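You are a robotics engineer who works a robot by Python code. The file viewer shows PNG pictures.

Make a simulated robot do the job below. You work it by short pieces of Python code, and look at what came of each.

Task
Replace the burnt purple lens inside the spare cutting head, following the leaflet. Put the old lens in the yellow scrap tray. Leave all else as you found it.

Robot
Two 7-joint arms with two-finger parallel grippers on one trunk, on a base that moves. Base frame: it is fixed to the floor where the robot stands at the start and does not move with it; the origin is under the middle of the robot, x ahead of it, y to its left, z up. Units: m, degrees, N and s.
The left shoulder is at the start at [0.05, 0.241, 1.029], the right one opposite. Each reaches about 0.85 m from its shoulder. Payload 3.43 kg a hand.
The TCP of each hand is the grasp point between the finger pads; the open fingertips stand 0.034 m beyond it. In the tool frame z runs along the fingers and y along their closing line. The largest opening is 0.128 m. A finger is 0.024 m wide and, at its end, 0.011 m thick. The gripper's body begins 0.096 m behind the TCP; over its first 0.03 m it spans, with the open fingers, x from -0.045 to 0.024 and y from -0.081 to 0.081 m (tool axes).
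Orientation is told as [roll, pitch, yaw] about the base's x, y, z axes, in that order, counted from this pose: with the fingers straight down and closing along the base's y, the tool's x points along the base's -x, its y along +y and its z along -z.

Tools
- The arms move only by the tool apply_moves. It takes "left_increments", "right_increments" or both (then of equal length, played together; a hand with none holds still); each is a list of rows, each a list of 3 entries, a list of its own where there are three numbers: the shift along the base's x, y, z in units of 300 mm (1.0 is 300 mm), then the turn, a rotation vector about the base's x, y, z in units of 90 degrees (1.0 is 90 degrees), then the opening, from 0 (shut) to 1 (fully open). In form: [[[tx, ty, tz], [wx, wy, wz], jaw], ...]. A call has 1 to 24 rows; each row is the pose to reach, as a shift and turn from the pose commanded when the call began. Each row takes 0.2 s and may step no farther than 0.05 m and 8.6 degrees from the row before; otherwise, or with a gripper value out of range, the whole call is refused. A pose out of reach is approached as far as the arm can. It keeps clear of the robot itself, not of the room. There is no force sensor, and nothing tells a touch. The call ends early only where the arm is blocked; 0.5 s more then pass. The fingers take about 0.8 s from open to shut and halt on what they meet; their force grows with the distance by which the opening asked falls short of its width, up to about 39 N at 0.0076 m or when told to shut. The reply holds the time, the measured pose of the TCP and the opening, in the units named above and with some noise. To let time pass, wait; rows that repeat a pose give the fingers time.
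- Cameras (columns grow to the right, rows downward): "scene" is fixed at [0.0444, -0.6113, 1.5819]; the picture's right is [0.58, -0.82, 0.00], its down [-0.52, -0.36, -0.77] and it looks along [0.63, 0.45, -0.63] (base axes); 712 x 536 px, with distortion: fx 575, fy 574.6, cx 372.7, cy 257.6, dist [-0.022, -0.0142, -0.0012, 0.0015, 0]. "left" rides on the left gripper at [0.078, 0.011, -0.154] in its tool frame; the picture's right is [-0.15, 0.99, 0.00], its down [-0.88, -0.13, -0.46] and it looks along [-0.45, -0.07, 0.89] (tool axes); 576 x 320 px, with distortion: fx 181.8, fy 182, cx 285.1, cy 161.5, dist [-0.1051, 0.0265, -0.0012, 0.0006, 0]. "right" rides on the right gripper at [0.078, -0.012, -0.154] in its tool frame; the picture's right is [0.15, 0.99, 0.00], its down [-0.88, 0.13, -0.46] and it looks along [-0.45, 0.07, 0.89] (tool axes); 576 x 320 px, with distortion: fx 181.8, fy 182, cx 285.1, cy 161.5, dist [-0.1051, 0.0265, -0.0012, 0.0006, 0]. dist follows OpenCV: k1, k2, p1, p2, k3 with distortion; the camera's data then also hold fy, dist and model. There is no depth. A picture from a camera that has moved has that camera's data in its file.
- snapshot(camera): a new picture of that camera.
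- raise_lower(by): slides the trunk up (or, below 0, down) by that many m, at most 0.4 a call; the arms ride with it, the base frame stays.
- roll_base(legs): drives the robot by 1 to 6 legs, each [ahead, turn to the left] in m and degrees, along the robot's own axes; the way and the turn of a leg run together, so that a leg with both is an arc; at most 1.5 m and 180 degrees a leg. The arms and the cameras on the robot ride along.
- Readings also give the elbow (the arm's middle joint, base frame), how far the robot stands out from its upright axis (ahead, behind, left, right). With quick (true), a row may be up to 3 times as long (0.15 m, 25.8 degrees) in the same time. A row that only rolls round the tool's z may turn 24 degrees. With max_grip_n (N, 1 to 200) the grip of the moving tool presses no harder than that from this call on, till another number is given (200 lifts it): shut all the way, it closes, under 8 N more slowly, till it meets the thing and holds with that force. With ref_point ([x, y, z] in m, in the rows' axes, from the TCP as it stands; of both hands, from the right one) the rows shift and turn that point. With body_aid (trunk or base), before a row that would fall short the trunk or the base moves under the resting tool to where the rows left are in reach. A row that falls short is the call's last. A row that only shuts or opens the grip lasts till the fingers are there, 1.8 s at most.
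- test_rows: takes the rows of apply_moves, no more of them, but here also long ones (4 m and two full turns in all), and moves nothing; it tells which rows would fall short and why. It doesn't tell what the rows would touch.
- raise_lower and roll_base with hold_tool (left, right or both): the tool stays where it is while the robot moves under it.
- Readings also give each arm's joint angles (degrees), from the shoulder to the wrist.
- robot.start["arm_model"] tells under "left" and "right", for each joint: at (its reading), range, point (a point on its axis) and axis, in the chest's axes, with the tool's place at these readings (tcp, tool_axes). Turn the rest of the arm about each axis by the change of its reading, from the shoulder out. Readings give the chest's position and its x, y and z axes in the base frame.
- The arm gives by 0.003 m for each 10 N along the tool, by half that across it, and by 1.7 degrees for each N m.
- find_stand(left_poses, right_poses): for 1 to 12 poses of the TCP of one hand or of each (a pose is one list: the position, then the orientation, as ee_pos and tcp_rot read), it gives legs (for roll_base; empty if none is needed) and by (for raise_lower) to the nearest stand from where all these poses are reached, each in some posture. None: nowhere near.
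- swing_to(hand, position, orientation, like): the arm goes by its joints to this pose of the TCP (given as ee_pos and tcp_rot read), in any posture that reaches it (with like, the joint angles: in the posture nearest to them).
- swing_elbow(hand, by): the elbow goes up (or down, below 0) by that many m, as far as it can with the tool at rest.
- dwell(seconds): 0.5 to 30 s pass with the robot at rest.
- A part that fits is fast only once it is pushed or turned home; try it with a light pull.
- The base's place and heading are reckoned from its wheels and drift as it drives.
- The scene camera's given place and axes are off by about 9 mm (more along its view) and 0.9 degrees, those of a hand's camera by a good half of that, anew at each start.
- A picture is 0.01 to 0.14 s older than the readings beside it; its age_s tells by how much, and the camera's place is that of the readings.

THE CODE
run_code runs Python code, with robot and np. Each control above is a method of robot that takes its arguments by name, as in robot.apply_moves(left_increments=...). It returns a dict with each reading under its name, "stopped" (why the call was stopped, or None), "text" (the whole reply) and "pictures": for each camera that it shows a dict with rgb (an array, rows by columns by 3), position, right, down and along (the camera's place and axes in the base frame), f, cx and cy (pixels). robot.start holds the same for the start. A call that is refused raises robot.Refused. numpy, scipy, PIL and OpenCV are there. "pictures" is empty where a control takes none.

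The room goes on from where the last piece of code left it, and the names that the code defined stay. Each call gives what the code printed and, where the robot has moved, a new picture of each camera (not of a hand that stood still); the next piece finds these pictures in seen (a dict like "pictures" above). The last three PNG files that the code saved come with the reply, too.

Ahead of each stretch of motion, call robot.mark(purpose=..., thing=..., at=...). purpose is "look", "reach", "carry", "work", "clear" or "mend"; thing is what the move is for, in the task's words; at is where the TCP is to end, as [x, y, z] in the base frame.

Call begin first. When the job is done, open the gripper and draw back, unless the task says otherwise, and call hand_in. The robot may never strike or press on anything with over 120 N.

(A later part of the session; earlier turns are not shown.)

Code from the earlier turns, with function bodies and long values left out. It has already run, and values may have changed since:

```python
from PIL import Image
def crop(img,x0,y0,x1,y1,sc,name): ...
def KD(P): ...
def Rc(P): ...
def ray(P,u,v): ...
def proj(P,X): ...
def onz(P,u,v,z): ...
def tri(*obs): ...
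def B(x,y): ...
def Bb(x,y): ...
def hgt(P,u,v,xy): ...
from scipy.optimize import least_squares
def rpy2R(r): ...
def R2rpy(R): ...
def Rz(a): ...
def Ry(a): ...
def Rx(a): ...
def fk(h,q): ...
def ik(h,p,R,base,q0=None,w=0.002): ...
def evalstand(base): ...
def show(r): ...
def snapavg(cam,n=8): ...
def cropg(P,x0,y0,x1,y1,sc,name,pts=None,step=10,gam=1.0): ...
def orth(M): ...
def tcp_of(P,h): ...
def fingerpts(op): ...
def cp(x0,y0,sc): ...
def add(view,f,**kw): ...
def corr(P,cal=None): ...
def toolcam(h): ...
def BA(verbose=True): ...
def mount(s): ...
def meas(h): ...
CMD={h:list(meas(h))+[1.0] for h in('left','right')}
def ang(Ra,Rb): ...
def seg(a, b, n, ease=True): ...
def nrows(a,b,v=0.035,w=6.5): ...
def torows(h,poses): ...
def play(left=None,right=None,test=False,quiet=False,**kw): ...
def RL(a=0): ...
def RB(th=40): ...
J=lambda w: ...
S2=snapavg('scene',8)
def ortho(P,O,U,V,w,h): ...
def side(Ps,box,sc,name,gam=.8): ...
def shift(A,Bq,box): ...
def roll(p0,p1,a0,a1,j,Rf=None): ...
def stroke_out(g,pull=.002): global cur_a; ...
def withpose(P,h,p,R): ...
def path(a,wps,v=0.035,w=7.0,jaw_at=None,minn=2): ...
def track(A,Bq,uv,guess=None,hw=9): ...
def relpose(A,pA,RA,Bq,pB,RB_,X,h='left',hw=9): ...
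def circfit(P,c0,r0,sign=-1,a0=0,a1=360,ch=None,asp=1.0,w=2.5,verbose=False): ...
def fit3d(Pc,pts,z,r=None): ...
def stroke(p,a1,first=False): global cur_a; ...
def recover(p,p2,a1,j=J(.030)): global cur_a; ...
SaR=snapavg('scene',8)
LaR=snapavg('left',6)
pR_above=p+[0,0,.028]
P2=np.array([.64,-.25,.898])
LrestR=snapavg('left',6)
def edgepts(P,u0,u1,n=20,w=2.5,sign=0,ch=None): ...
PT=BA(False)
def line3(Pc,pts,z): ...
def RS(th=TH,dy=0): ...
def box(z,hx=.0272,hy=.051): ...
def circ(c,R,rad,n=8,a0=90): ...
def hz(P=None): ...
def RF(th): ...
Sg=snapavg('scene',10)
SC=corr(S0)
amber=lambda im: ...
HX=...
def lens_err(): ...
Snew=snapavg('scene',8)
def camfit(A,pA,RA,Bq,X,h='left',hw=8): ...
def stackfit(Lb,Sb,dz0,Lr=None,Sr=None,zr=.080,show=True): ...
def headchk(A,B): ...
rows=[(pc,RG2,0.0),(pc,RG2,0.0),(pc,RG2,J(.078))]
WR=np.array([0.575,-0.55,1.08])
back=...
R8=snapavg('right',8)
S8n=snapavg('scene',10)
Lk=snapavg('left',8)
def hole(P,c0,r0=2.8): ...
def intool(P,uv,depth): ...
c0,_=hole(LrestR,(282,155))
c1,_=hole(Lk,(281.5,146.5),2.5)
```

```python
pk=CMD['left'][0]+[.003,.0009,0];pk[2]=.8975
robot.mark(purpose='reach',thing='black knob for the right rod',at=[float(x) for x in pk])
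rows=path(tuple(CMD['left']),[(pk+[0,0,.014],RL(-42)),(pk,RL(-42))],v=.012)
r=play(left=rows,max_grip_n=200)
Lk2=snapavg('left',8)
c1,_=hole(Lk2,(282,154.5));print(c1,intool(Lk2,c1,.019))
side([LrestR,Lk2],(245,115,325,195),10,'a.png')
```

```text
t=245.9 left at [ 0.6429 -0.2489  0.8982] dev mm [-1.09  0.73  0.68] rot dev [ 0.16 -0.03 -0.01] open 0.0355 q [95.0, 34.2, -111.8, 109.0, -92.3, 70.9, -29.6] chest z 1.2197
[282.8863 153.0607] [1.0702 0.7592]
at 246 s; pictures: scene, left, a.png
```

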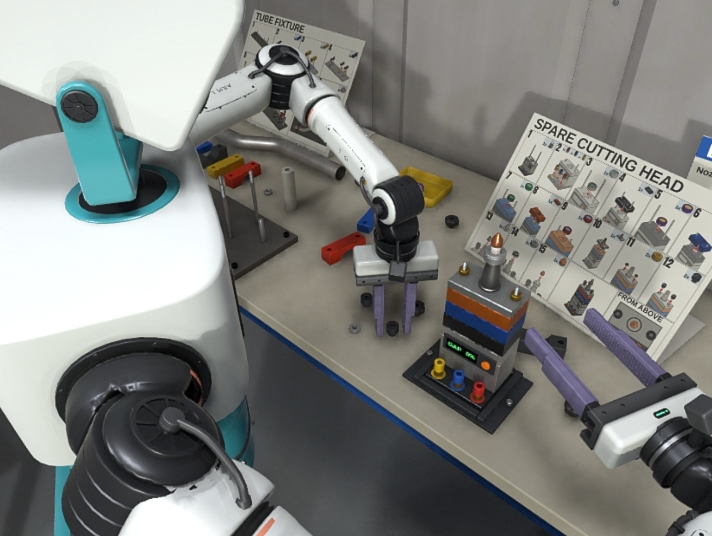

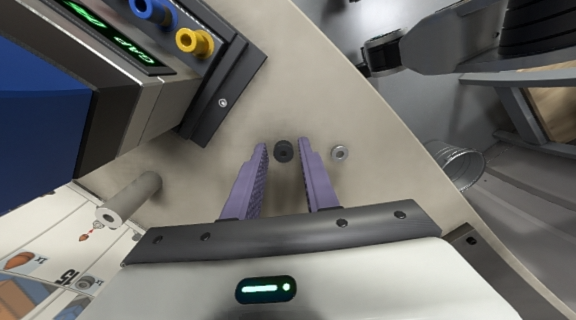

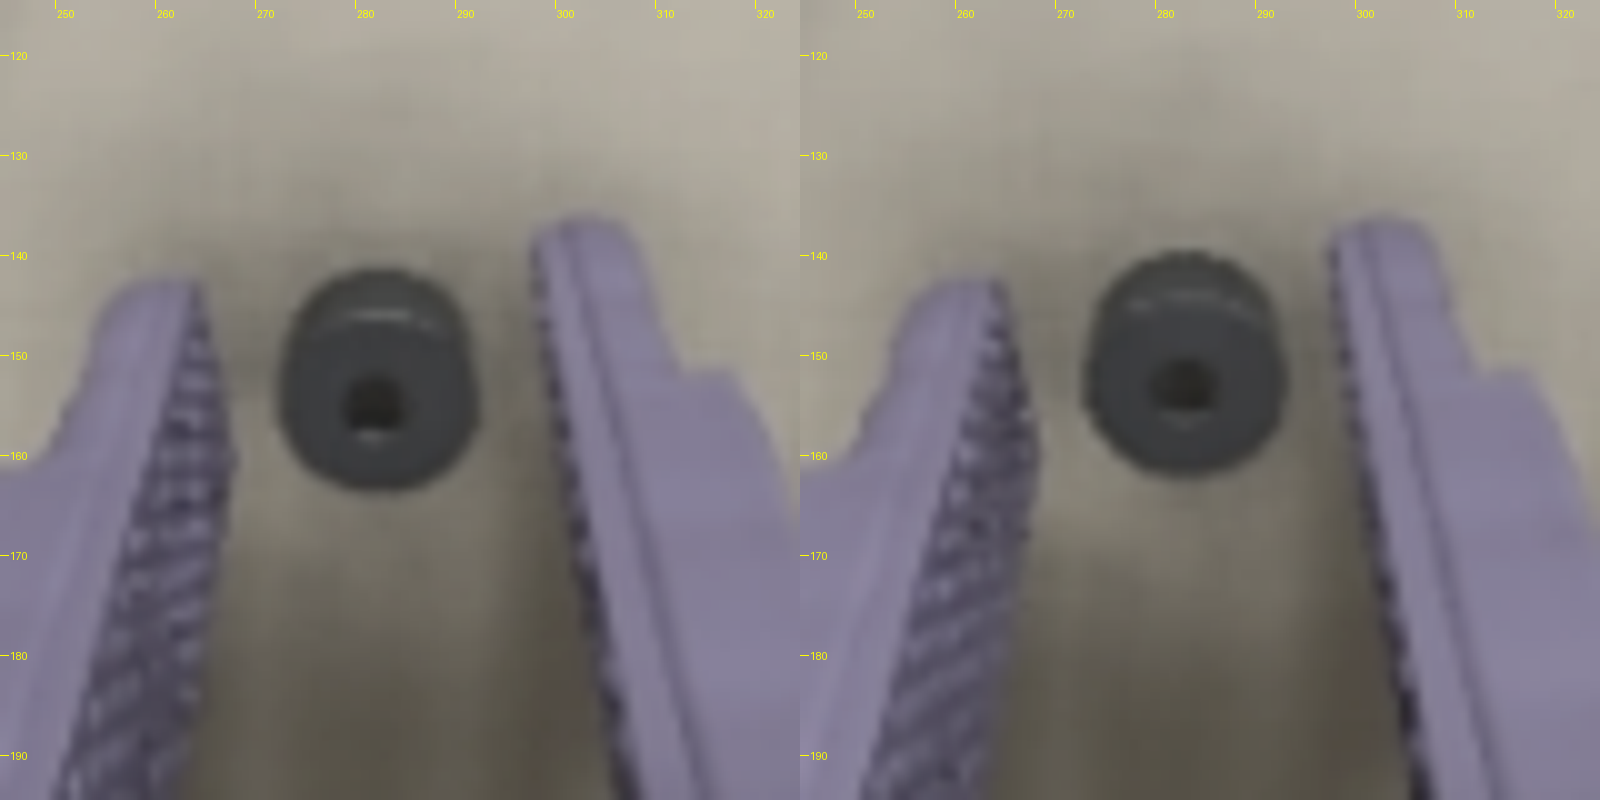

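```python
pk2=pk+[-.0008,-.0001,0]
r=play(left=[(pk2,RL(-42),J(.036)),(pk2,RL(-42),0.0)],max_grip_n=200)
Lk3=snapavg('left',6)
c1,_=hole(Lk3,(282.4,154));print(c1,intool(Lk3,c1,.019))
robot.mark(purpose='carry',thing='black knob for the right rod',at=[0.640,-0.448,1.105])
AR=np.array([0.6405,-0.4485,1.150])
rows=path(tuple(CMD['left']),[(pk2+[0,0,.07],RL(-38)),((0.643,-0.275,1.10),RL(-16)),((0.642,-0.345,1.19),RL(12)),((0.641,-0.41,1.202),RL(30)),((0.6405,-0.444,1.182),RL(39)),(AR,RL(42))],v=.035,w=7)
for x in rows: print(np.round(x[0],4))
r=play(left=rows,test=True)
```

```text
t=246.8 left at [ 0.6431 -0.249   0.8983] dev mm [-0.14  0.74  0.76] rot dev [ 0.13 -0.05 -0.01] open 0.0205 q [95.0, 34.3, -111.8, 109.0, -92.3, 70.8, -29.7] chest z 1.2197
[282.1973 153.0133] [1.2345 0.0404]
[ 0.6432 -0.2497  0.9165]
[ 0.6432 -0.2497  0.9396]
[ 0.6432 -0.2497  0.9662]
[ 0.6432 -0.2513  0.9967]
[ 0.6432 -0.2564  1.0306]
[ 0.6431 -0.2644  1.0652]
[ 0.643 -0.274  1.097]
[ 0.6429 -0.2864  1.1262]
[ 0.6426 -0.3041  1.1547]
[ 0.6423 -0.3248  1.1775]
[ 0.642  -0.3462  1.1904]
[ 0.6416 -0.3695  1.197 ]
[ 0.6412 -0.394   1.2011]
[ 0.6409 -0.4171  1.2009]
[ 0.6405 -0.4398  1.1881]
[ 0.6405 -0.4467  1.1711]
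[ 0.6405 -0.4485  1.15  ]
every row is in reach
at 247 s; pictures: scene, left
```

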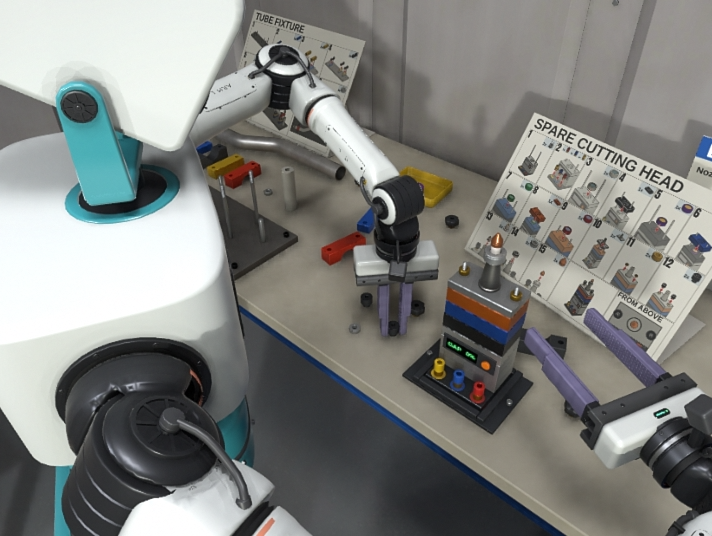

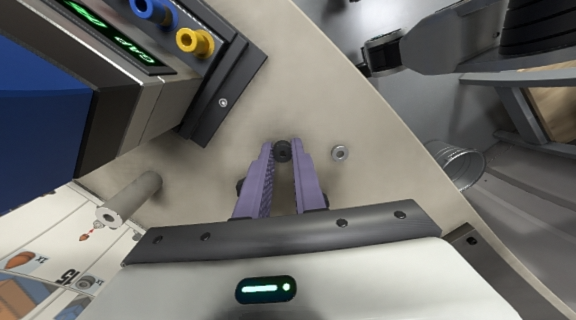

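```python
r=play(left=rows)
LA=snapavg('left',8);SA_=snapavg('scene',10);RA_=snapavg('right',8)
side([LaR,LA],(200,60,380,260),5,'a.png')
side([SaR,SA_],(470,200,570,320),7,'b.png')
side([RA_],(240,50,330,170),8,'c.png')
print(pR_above, relpose(LaR,pR_above,RL(42),LA,AR,RL(42),HX,'left'))
c1,_=hole(LA,(282.4,153.4));print(c1,intool(LA,c1,.020))
```

```text
t=250.6 left at [ 0.6403 -0.4494  1.15  ] dev mm [-0.22 -0.92  0.01] rot dev [0.05 0.24 0.1 ] open 0.0205 q [116.0, -5.6, -103.7, 48.8, -59.9, 95.7, 32.8] chest z 1.2182
[ 0.6387 -0.4482  1.132 ] (array([ 0.08, -2.49, -2.49]), array([0.54, 0.3 , 0.06]), 11, 0.19)
[282.3716 153.5001] [0.191  0.0556]
at 251 s; pictures: scene, right, left, a.png, b.png, c.png
```

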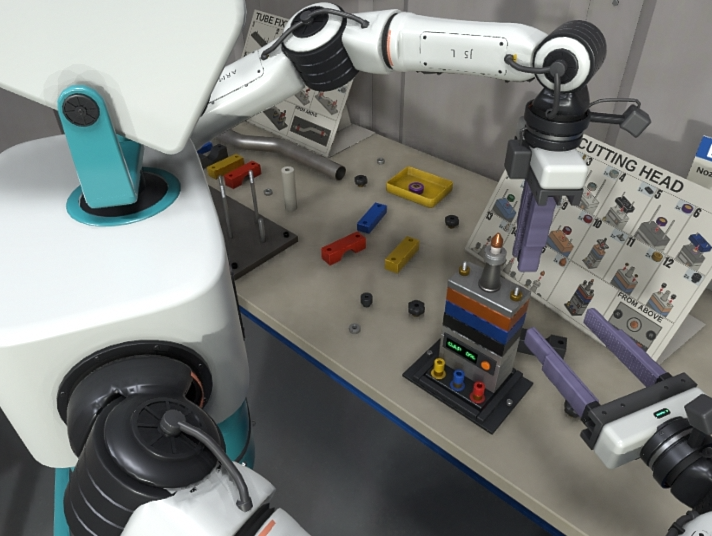

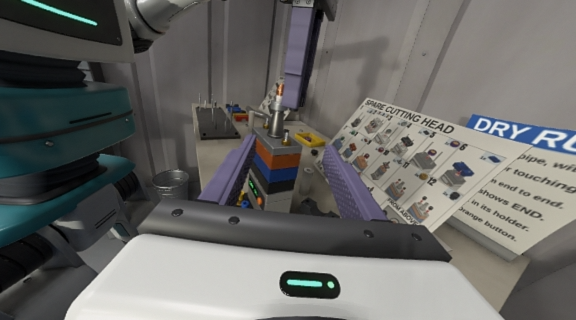

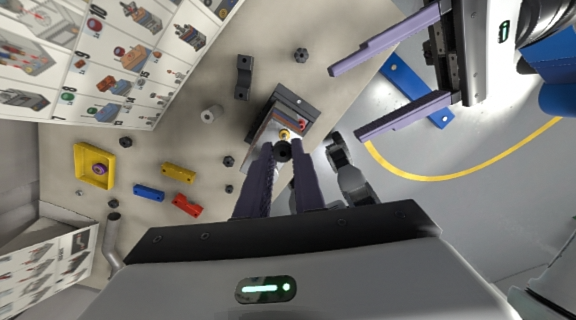

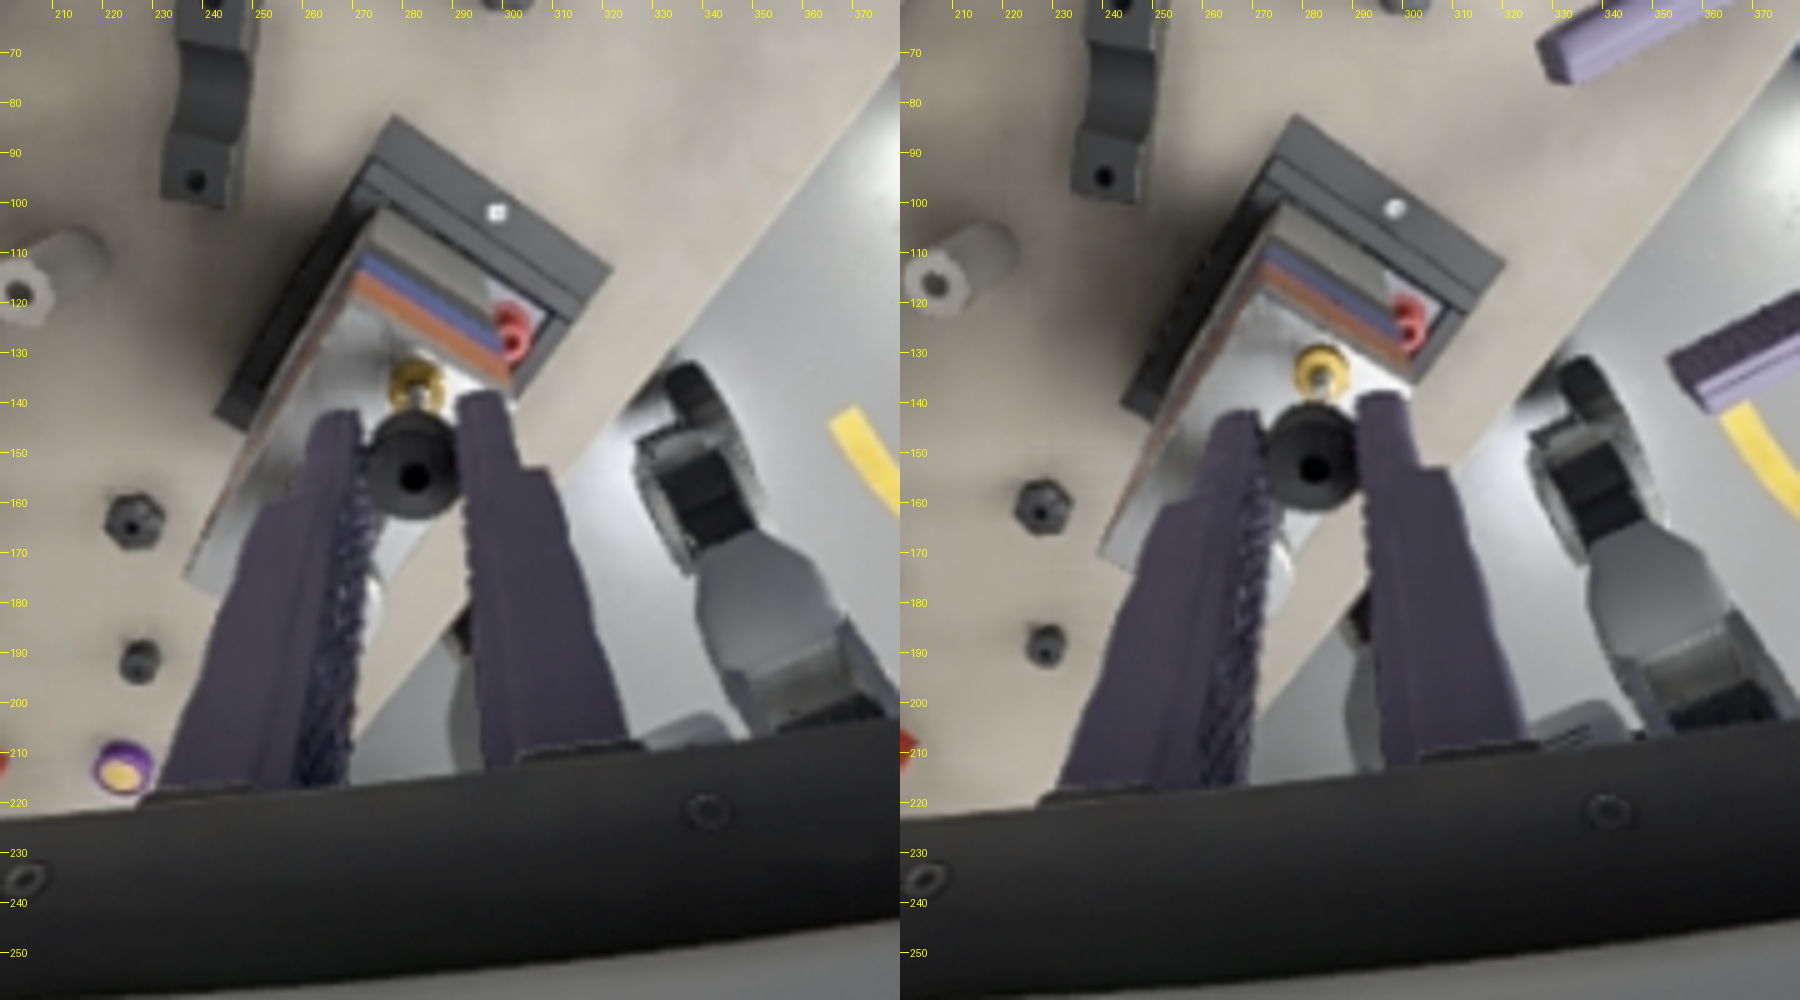

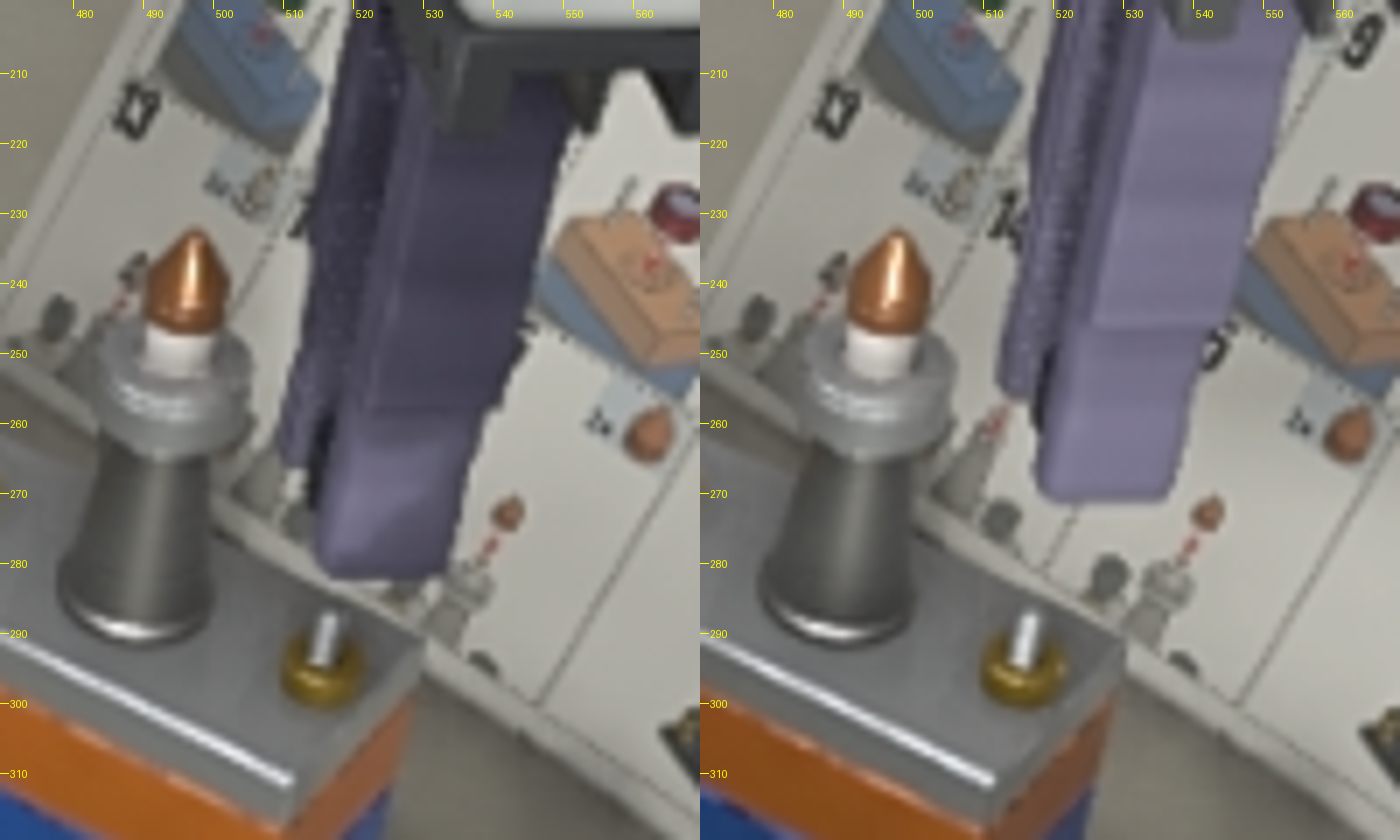

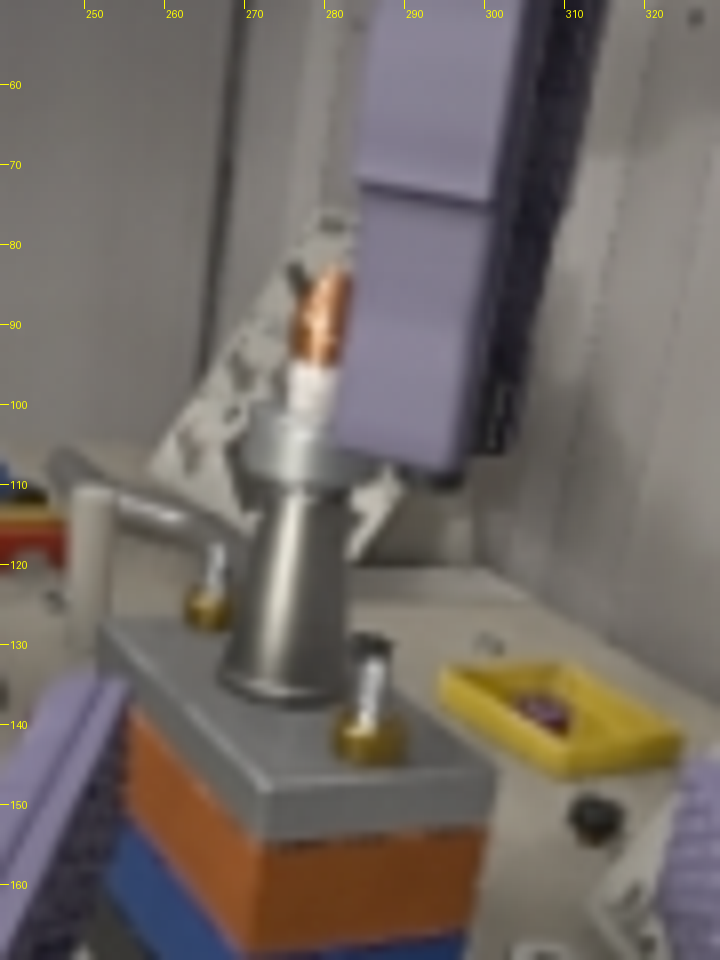

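```python
side([LaR,LA],(268,122,298,166),20,'a.png',gam=1)
yel=lambda im:(im[...,0]+im[...,1])/2-im[...,2]
def ring(P,c0,r0,a0=0,a1=360,ch=yel,sign=1,w=2):
    c=np.array(c0,float)
    for _ in range(3):
        e=circfit(P,c,r0,sign,a0,a1,ch=ch,w=w)
        s=least_squares(lambda z:np.hypot(*(e-z[:2]).T)-z[2],[*c,r0],loss='soft_l1',f_scale=.2);c=s.x[:2];r0=s.x[2]
    return c,s.x[2]
for P,c,zt_ in((LaR,(283,137),1.132),(LA,(284,134),1.150)):
    cc,rr=ring(P,c,5.7,130,410);print(cc,rr,[np.round(intool(P,cc,zt_+d-1.055),2) for d in(-.002,0,.002)])
# hand offset from the scene: track finger features
fs=[onz(SC,517,280,1.098),onz(SC,531,280,1.098),onz(SC,512,264,1.098)]
print(np.round(fs,4))
```

```text
[283.0477 137.4411] 5.732128528186871 [array([-1.27,  0.17]), array([-1.98,  0.05]), array([-2.68, -0.08])]
[283.8725 134.9156] 5.404800505971321 [array([-3.97,  0.83]), array([-4.65,  0.72]), array([-5.32,  0.61])]
[[ 0.6217 -0.4502  1.098 ]
 [ 0.6322 -0.4652  1.098 ]
 [ 0.6483 -0.4311  1.098 ]]
at 251 s; pictures: a.png
```

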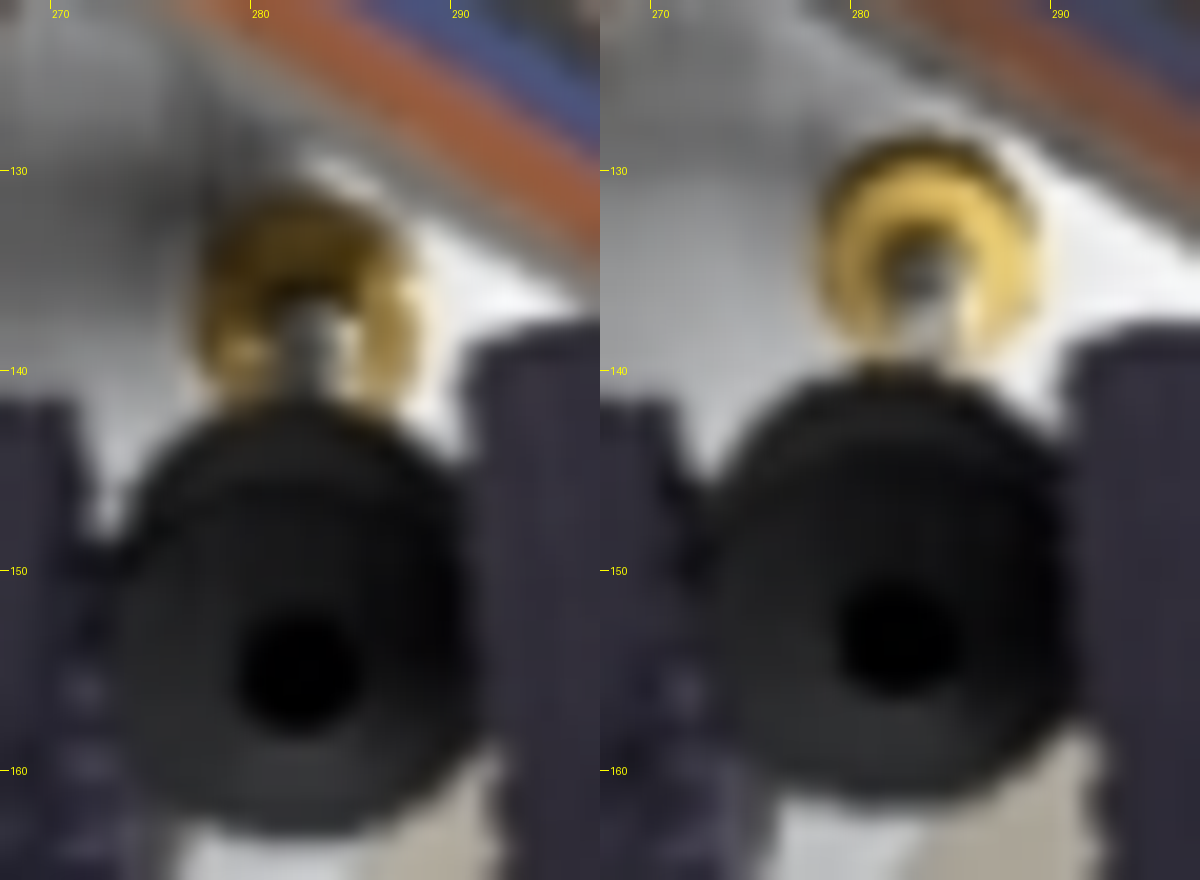

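```python
Rm=RL(42);d=Rm[:,0]*(-.0034)+Rm[:,1]*.0007
A2=AR+d;A2[2]=1.122;print(A2)
r=play(left=path(tuple(CMD['left']),[(A2+[0,0,.016],Rm),(A2,Rm)],v=.010))
LA2=snapavg('left',8);SA2=snapavg('scene',10);RA2=snapavg('right',10)
side([LaR,LA2],(268,122,298,166),20,'a.png',gam=1)
side([SaR,SA2],(495,250,545,310),14,'b.png')
side([RA2],(265,95,310,155),18,'c.png')
print(relpose(LaR,pR_above,RL(42),LA2,A2,RL(42),HX,'left'))
```

```text
[ 0.6379 -0.4462  1.122 ]
t=251.9 left at [ 0.6376 -0.4454  1.1221] dev mm [-0.33  0.79  0.14] rot dev [0.16 0.07 0.06] open 0.0205 q [114.4, -3.6, -104.6, 54.6, -61.1, 92.0, 35.5] chest z 1.2182
(array([-1.32,  1.34, -0.19]), array([-0.15,  0.03,  0.08]), 12, 0.34)
at 252 s; pictures: scene, right, left, a.png, b.png, c.png
```

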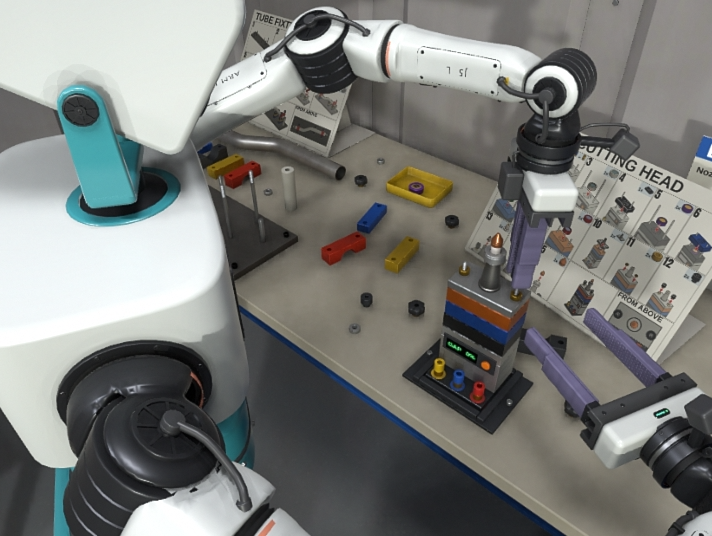

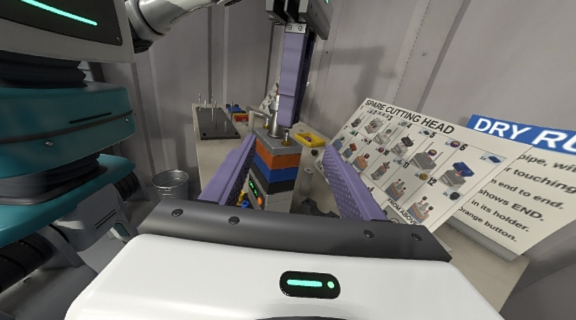

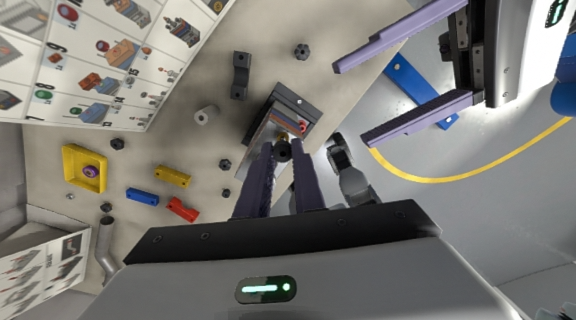

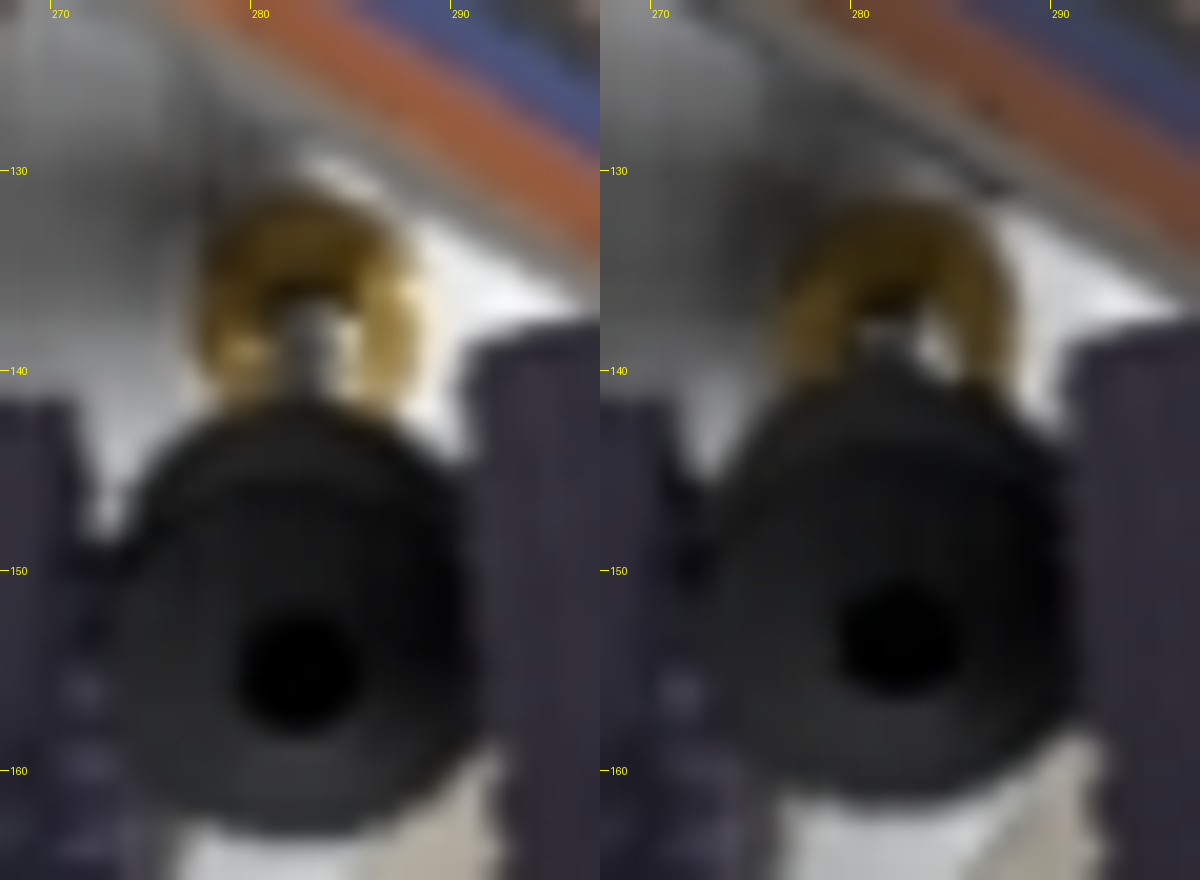

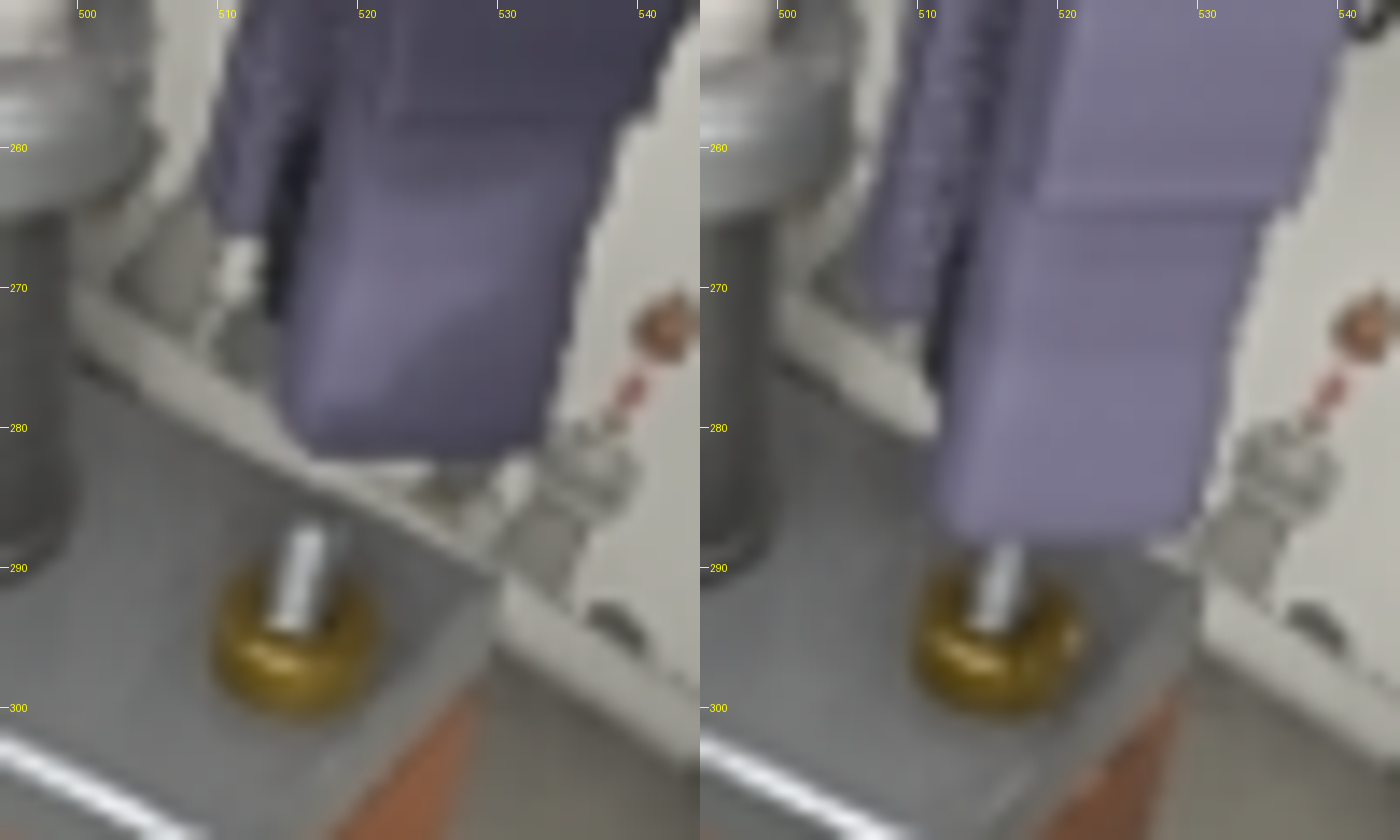

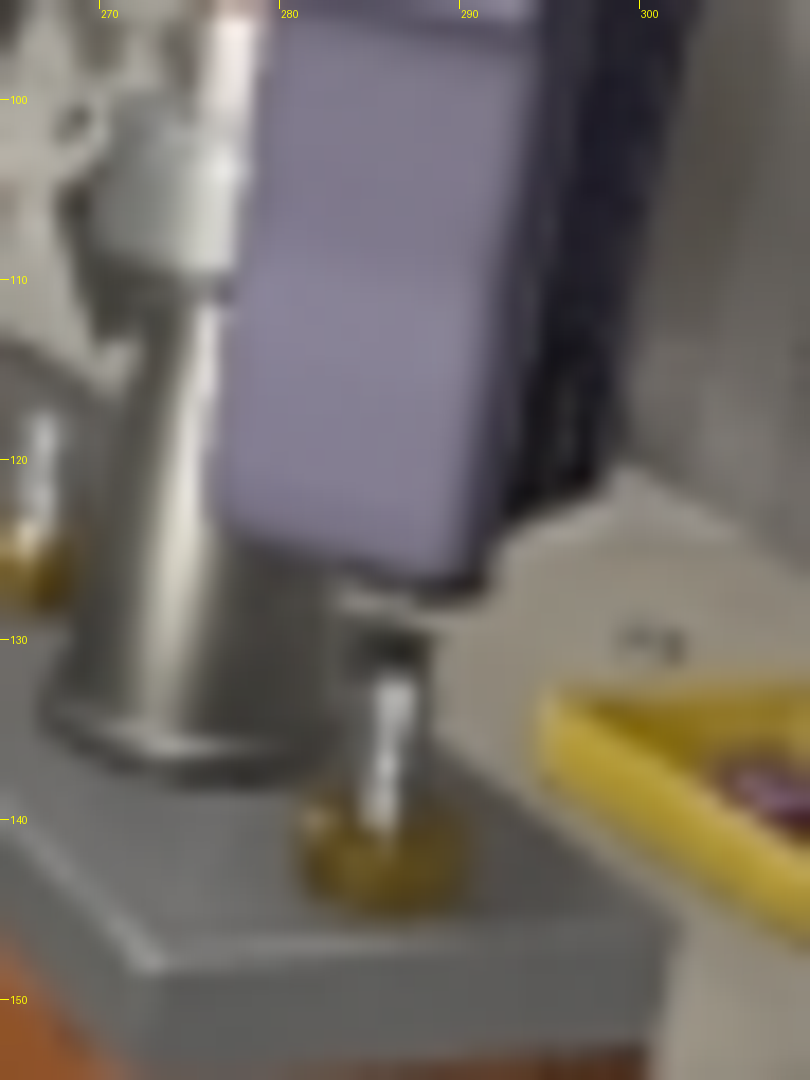

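```python
cc,rr=ring(LA2,(282.4,138),6,165,380);print(cc,rr,[np.round(intool(LA2,cc,1.122+d-1.055),2) for d in(-.002,0,.002)])
c1,_=hole(LA2,(282.4,153.4));print(c1,intool(LA2,c1,.019),intool(LA2,c1,.020))
c1,_=hole(LaR,(282.4,155));print(c1,intool(LaR,c1,.018),intool(LaR,c1,.019))
# predicted pixels for on-axis spacer (bottom rim and top rim) and rod
Q=corr(withpose(LA2,'left',np.zeros(3),np.eye(3)))
th=np.radians(np.arange(0,360,15))
def circ(x,y,z,r): return np.c_[x+r*np.cos(th),y+r*np.sin(th),np.full(len(th),z)]
def overlay(P,zt_,name,x=0,y=0):
    pts=np.vstack([proj(Q,circ(x,y,zt_-1.050,.008)),proj(Q,circ(x,y,zt_-1.0585,.008)),proj(Q,circ(x,y,zt_-1.0585,.0035)),proj(Q,circ(0,0,.020,.011)),proj(Q,circ(0,0,.020,.0033))])
    cropg(P,268,122,298,166,20,name,pts);return np.array(Image.open(name))
Image.fromarray(np.hstack([overlay(LaR,1.132,'a.png'),overlay(LA,1.15,'a.png'),overlay(LA2,1.122,'a.png')])).save('a.png')
```

```text
[282.5103 137.7808] 5.898216807086869 [array([1.89, 0.02]), array([ 1.18, -0.11]), array([ 0.47, -0.24])]
[282.4488 153.5686] [0.5512 0.2058] [0.0988 0.1254]
[282.4084 155.246 ] [-0.9341 -0.0586] [-1.3976 -0.1411]
at 252 s; pictures: a.png
```

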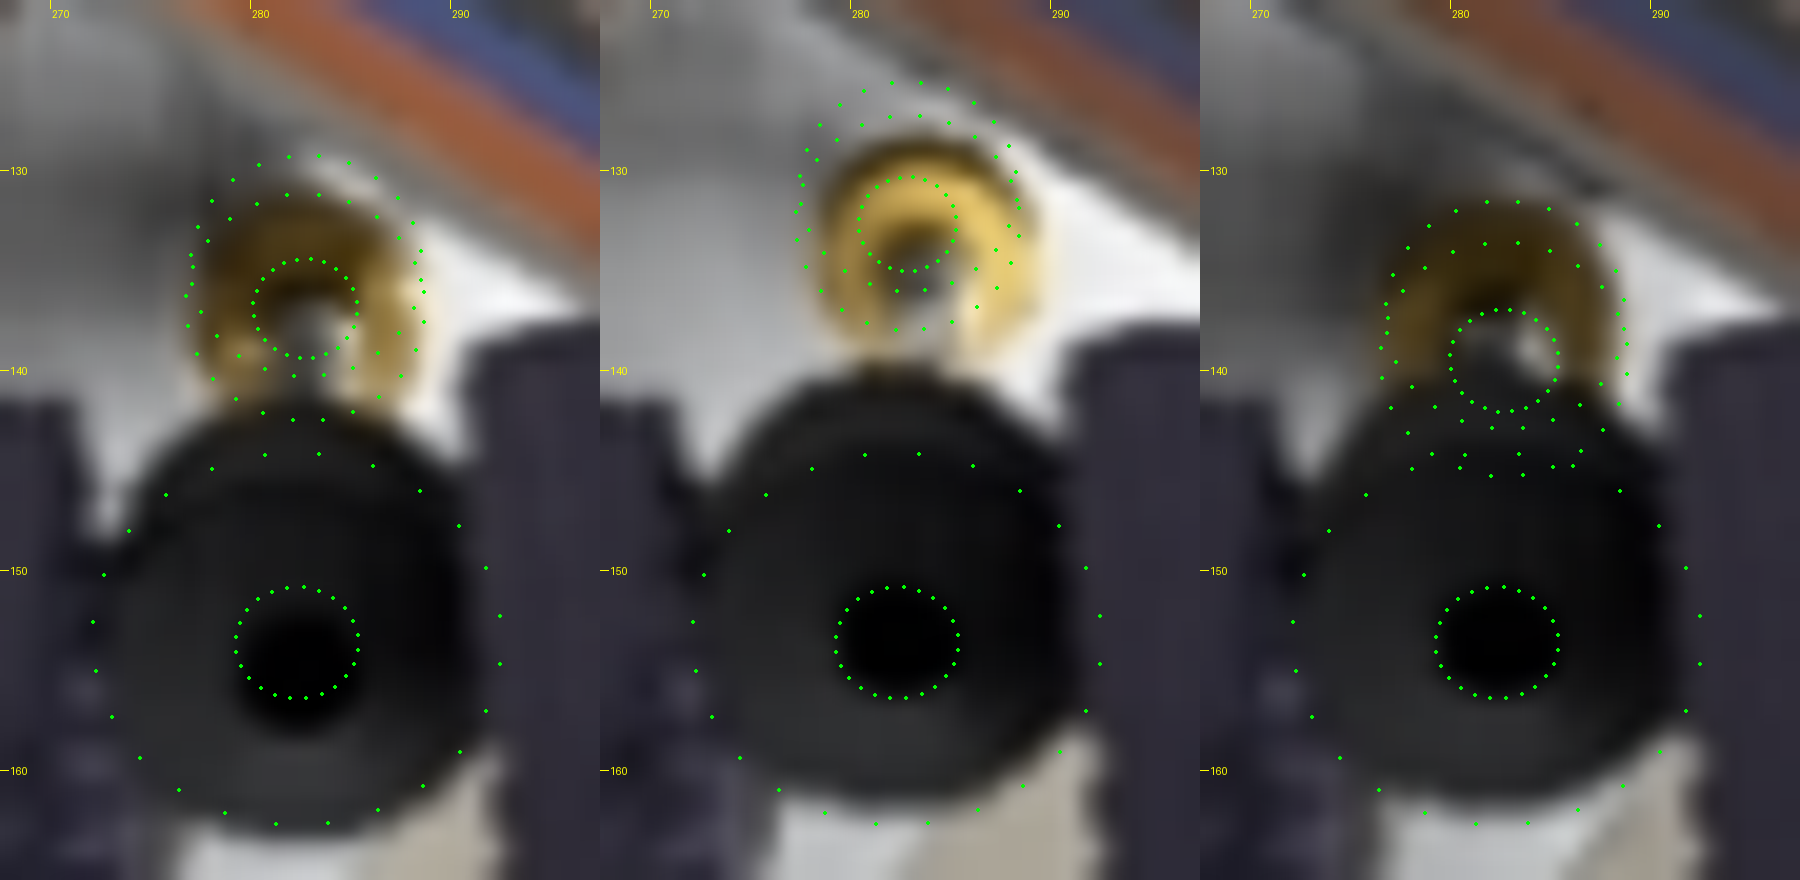

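```python
A3=A2+Rm[:,0]*.0004;A3[2]=1.1075;print(A3)
r=play(left=seg(tuple(CMD['left']),(A3,Rm,0.0),4))
LA3=snapavg('left',8);SA3=snapavg('scene',10);RA3=snapavg('right',10)
print(headchk(S8n,SA3))
c1,_=hole(LA3,(282.4,153.4));print(c1)
print(relpose(LA2,A2,RL(42),LA3,A3,RL(42),HX,'left'))
side([LA2,LA3],(268,122,298,166),20,'a.png',gam=.7)
side([RA2,RA3],(265,95,310,155),16,'c.png')
side([SA2,SA3],(495,250,545,310),14,'b.png')
```

```text
[ 0.6381 -0.4465  1.1075]
t=253.0 left at [ 0.6375 -0.4448  1.1091] dev mm [-0.68  1.74  1.56] rot dev [0.1  0.07 0.07] open 0.0205 q [113.3, -3.2, -105.1, 55.9, -61.7, 90.5, 36.1] chest z 1.2182
{'disp': [0.0, 0.0], 'btn': [-0.01, -0.0], 'cy': [0.0, -0.01], 'cr': [0.0, 0.02], 'nest': [0.01, -0.02]}
[282.4102 153.5503]
(array([0.78, 0.36, 1.67]), array([-0.04,  0.23,  0.09]), 8, 0.08)
at 253 s; pictures: scene, left, a.png, c.png, b.png
```

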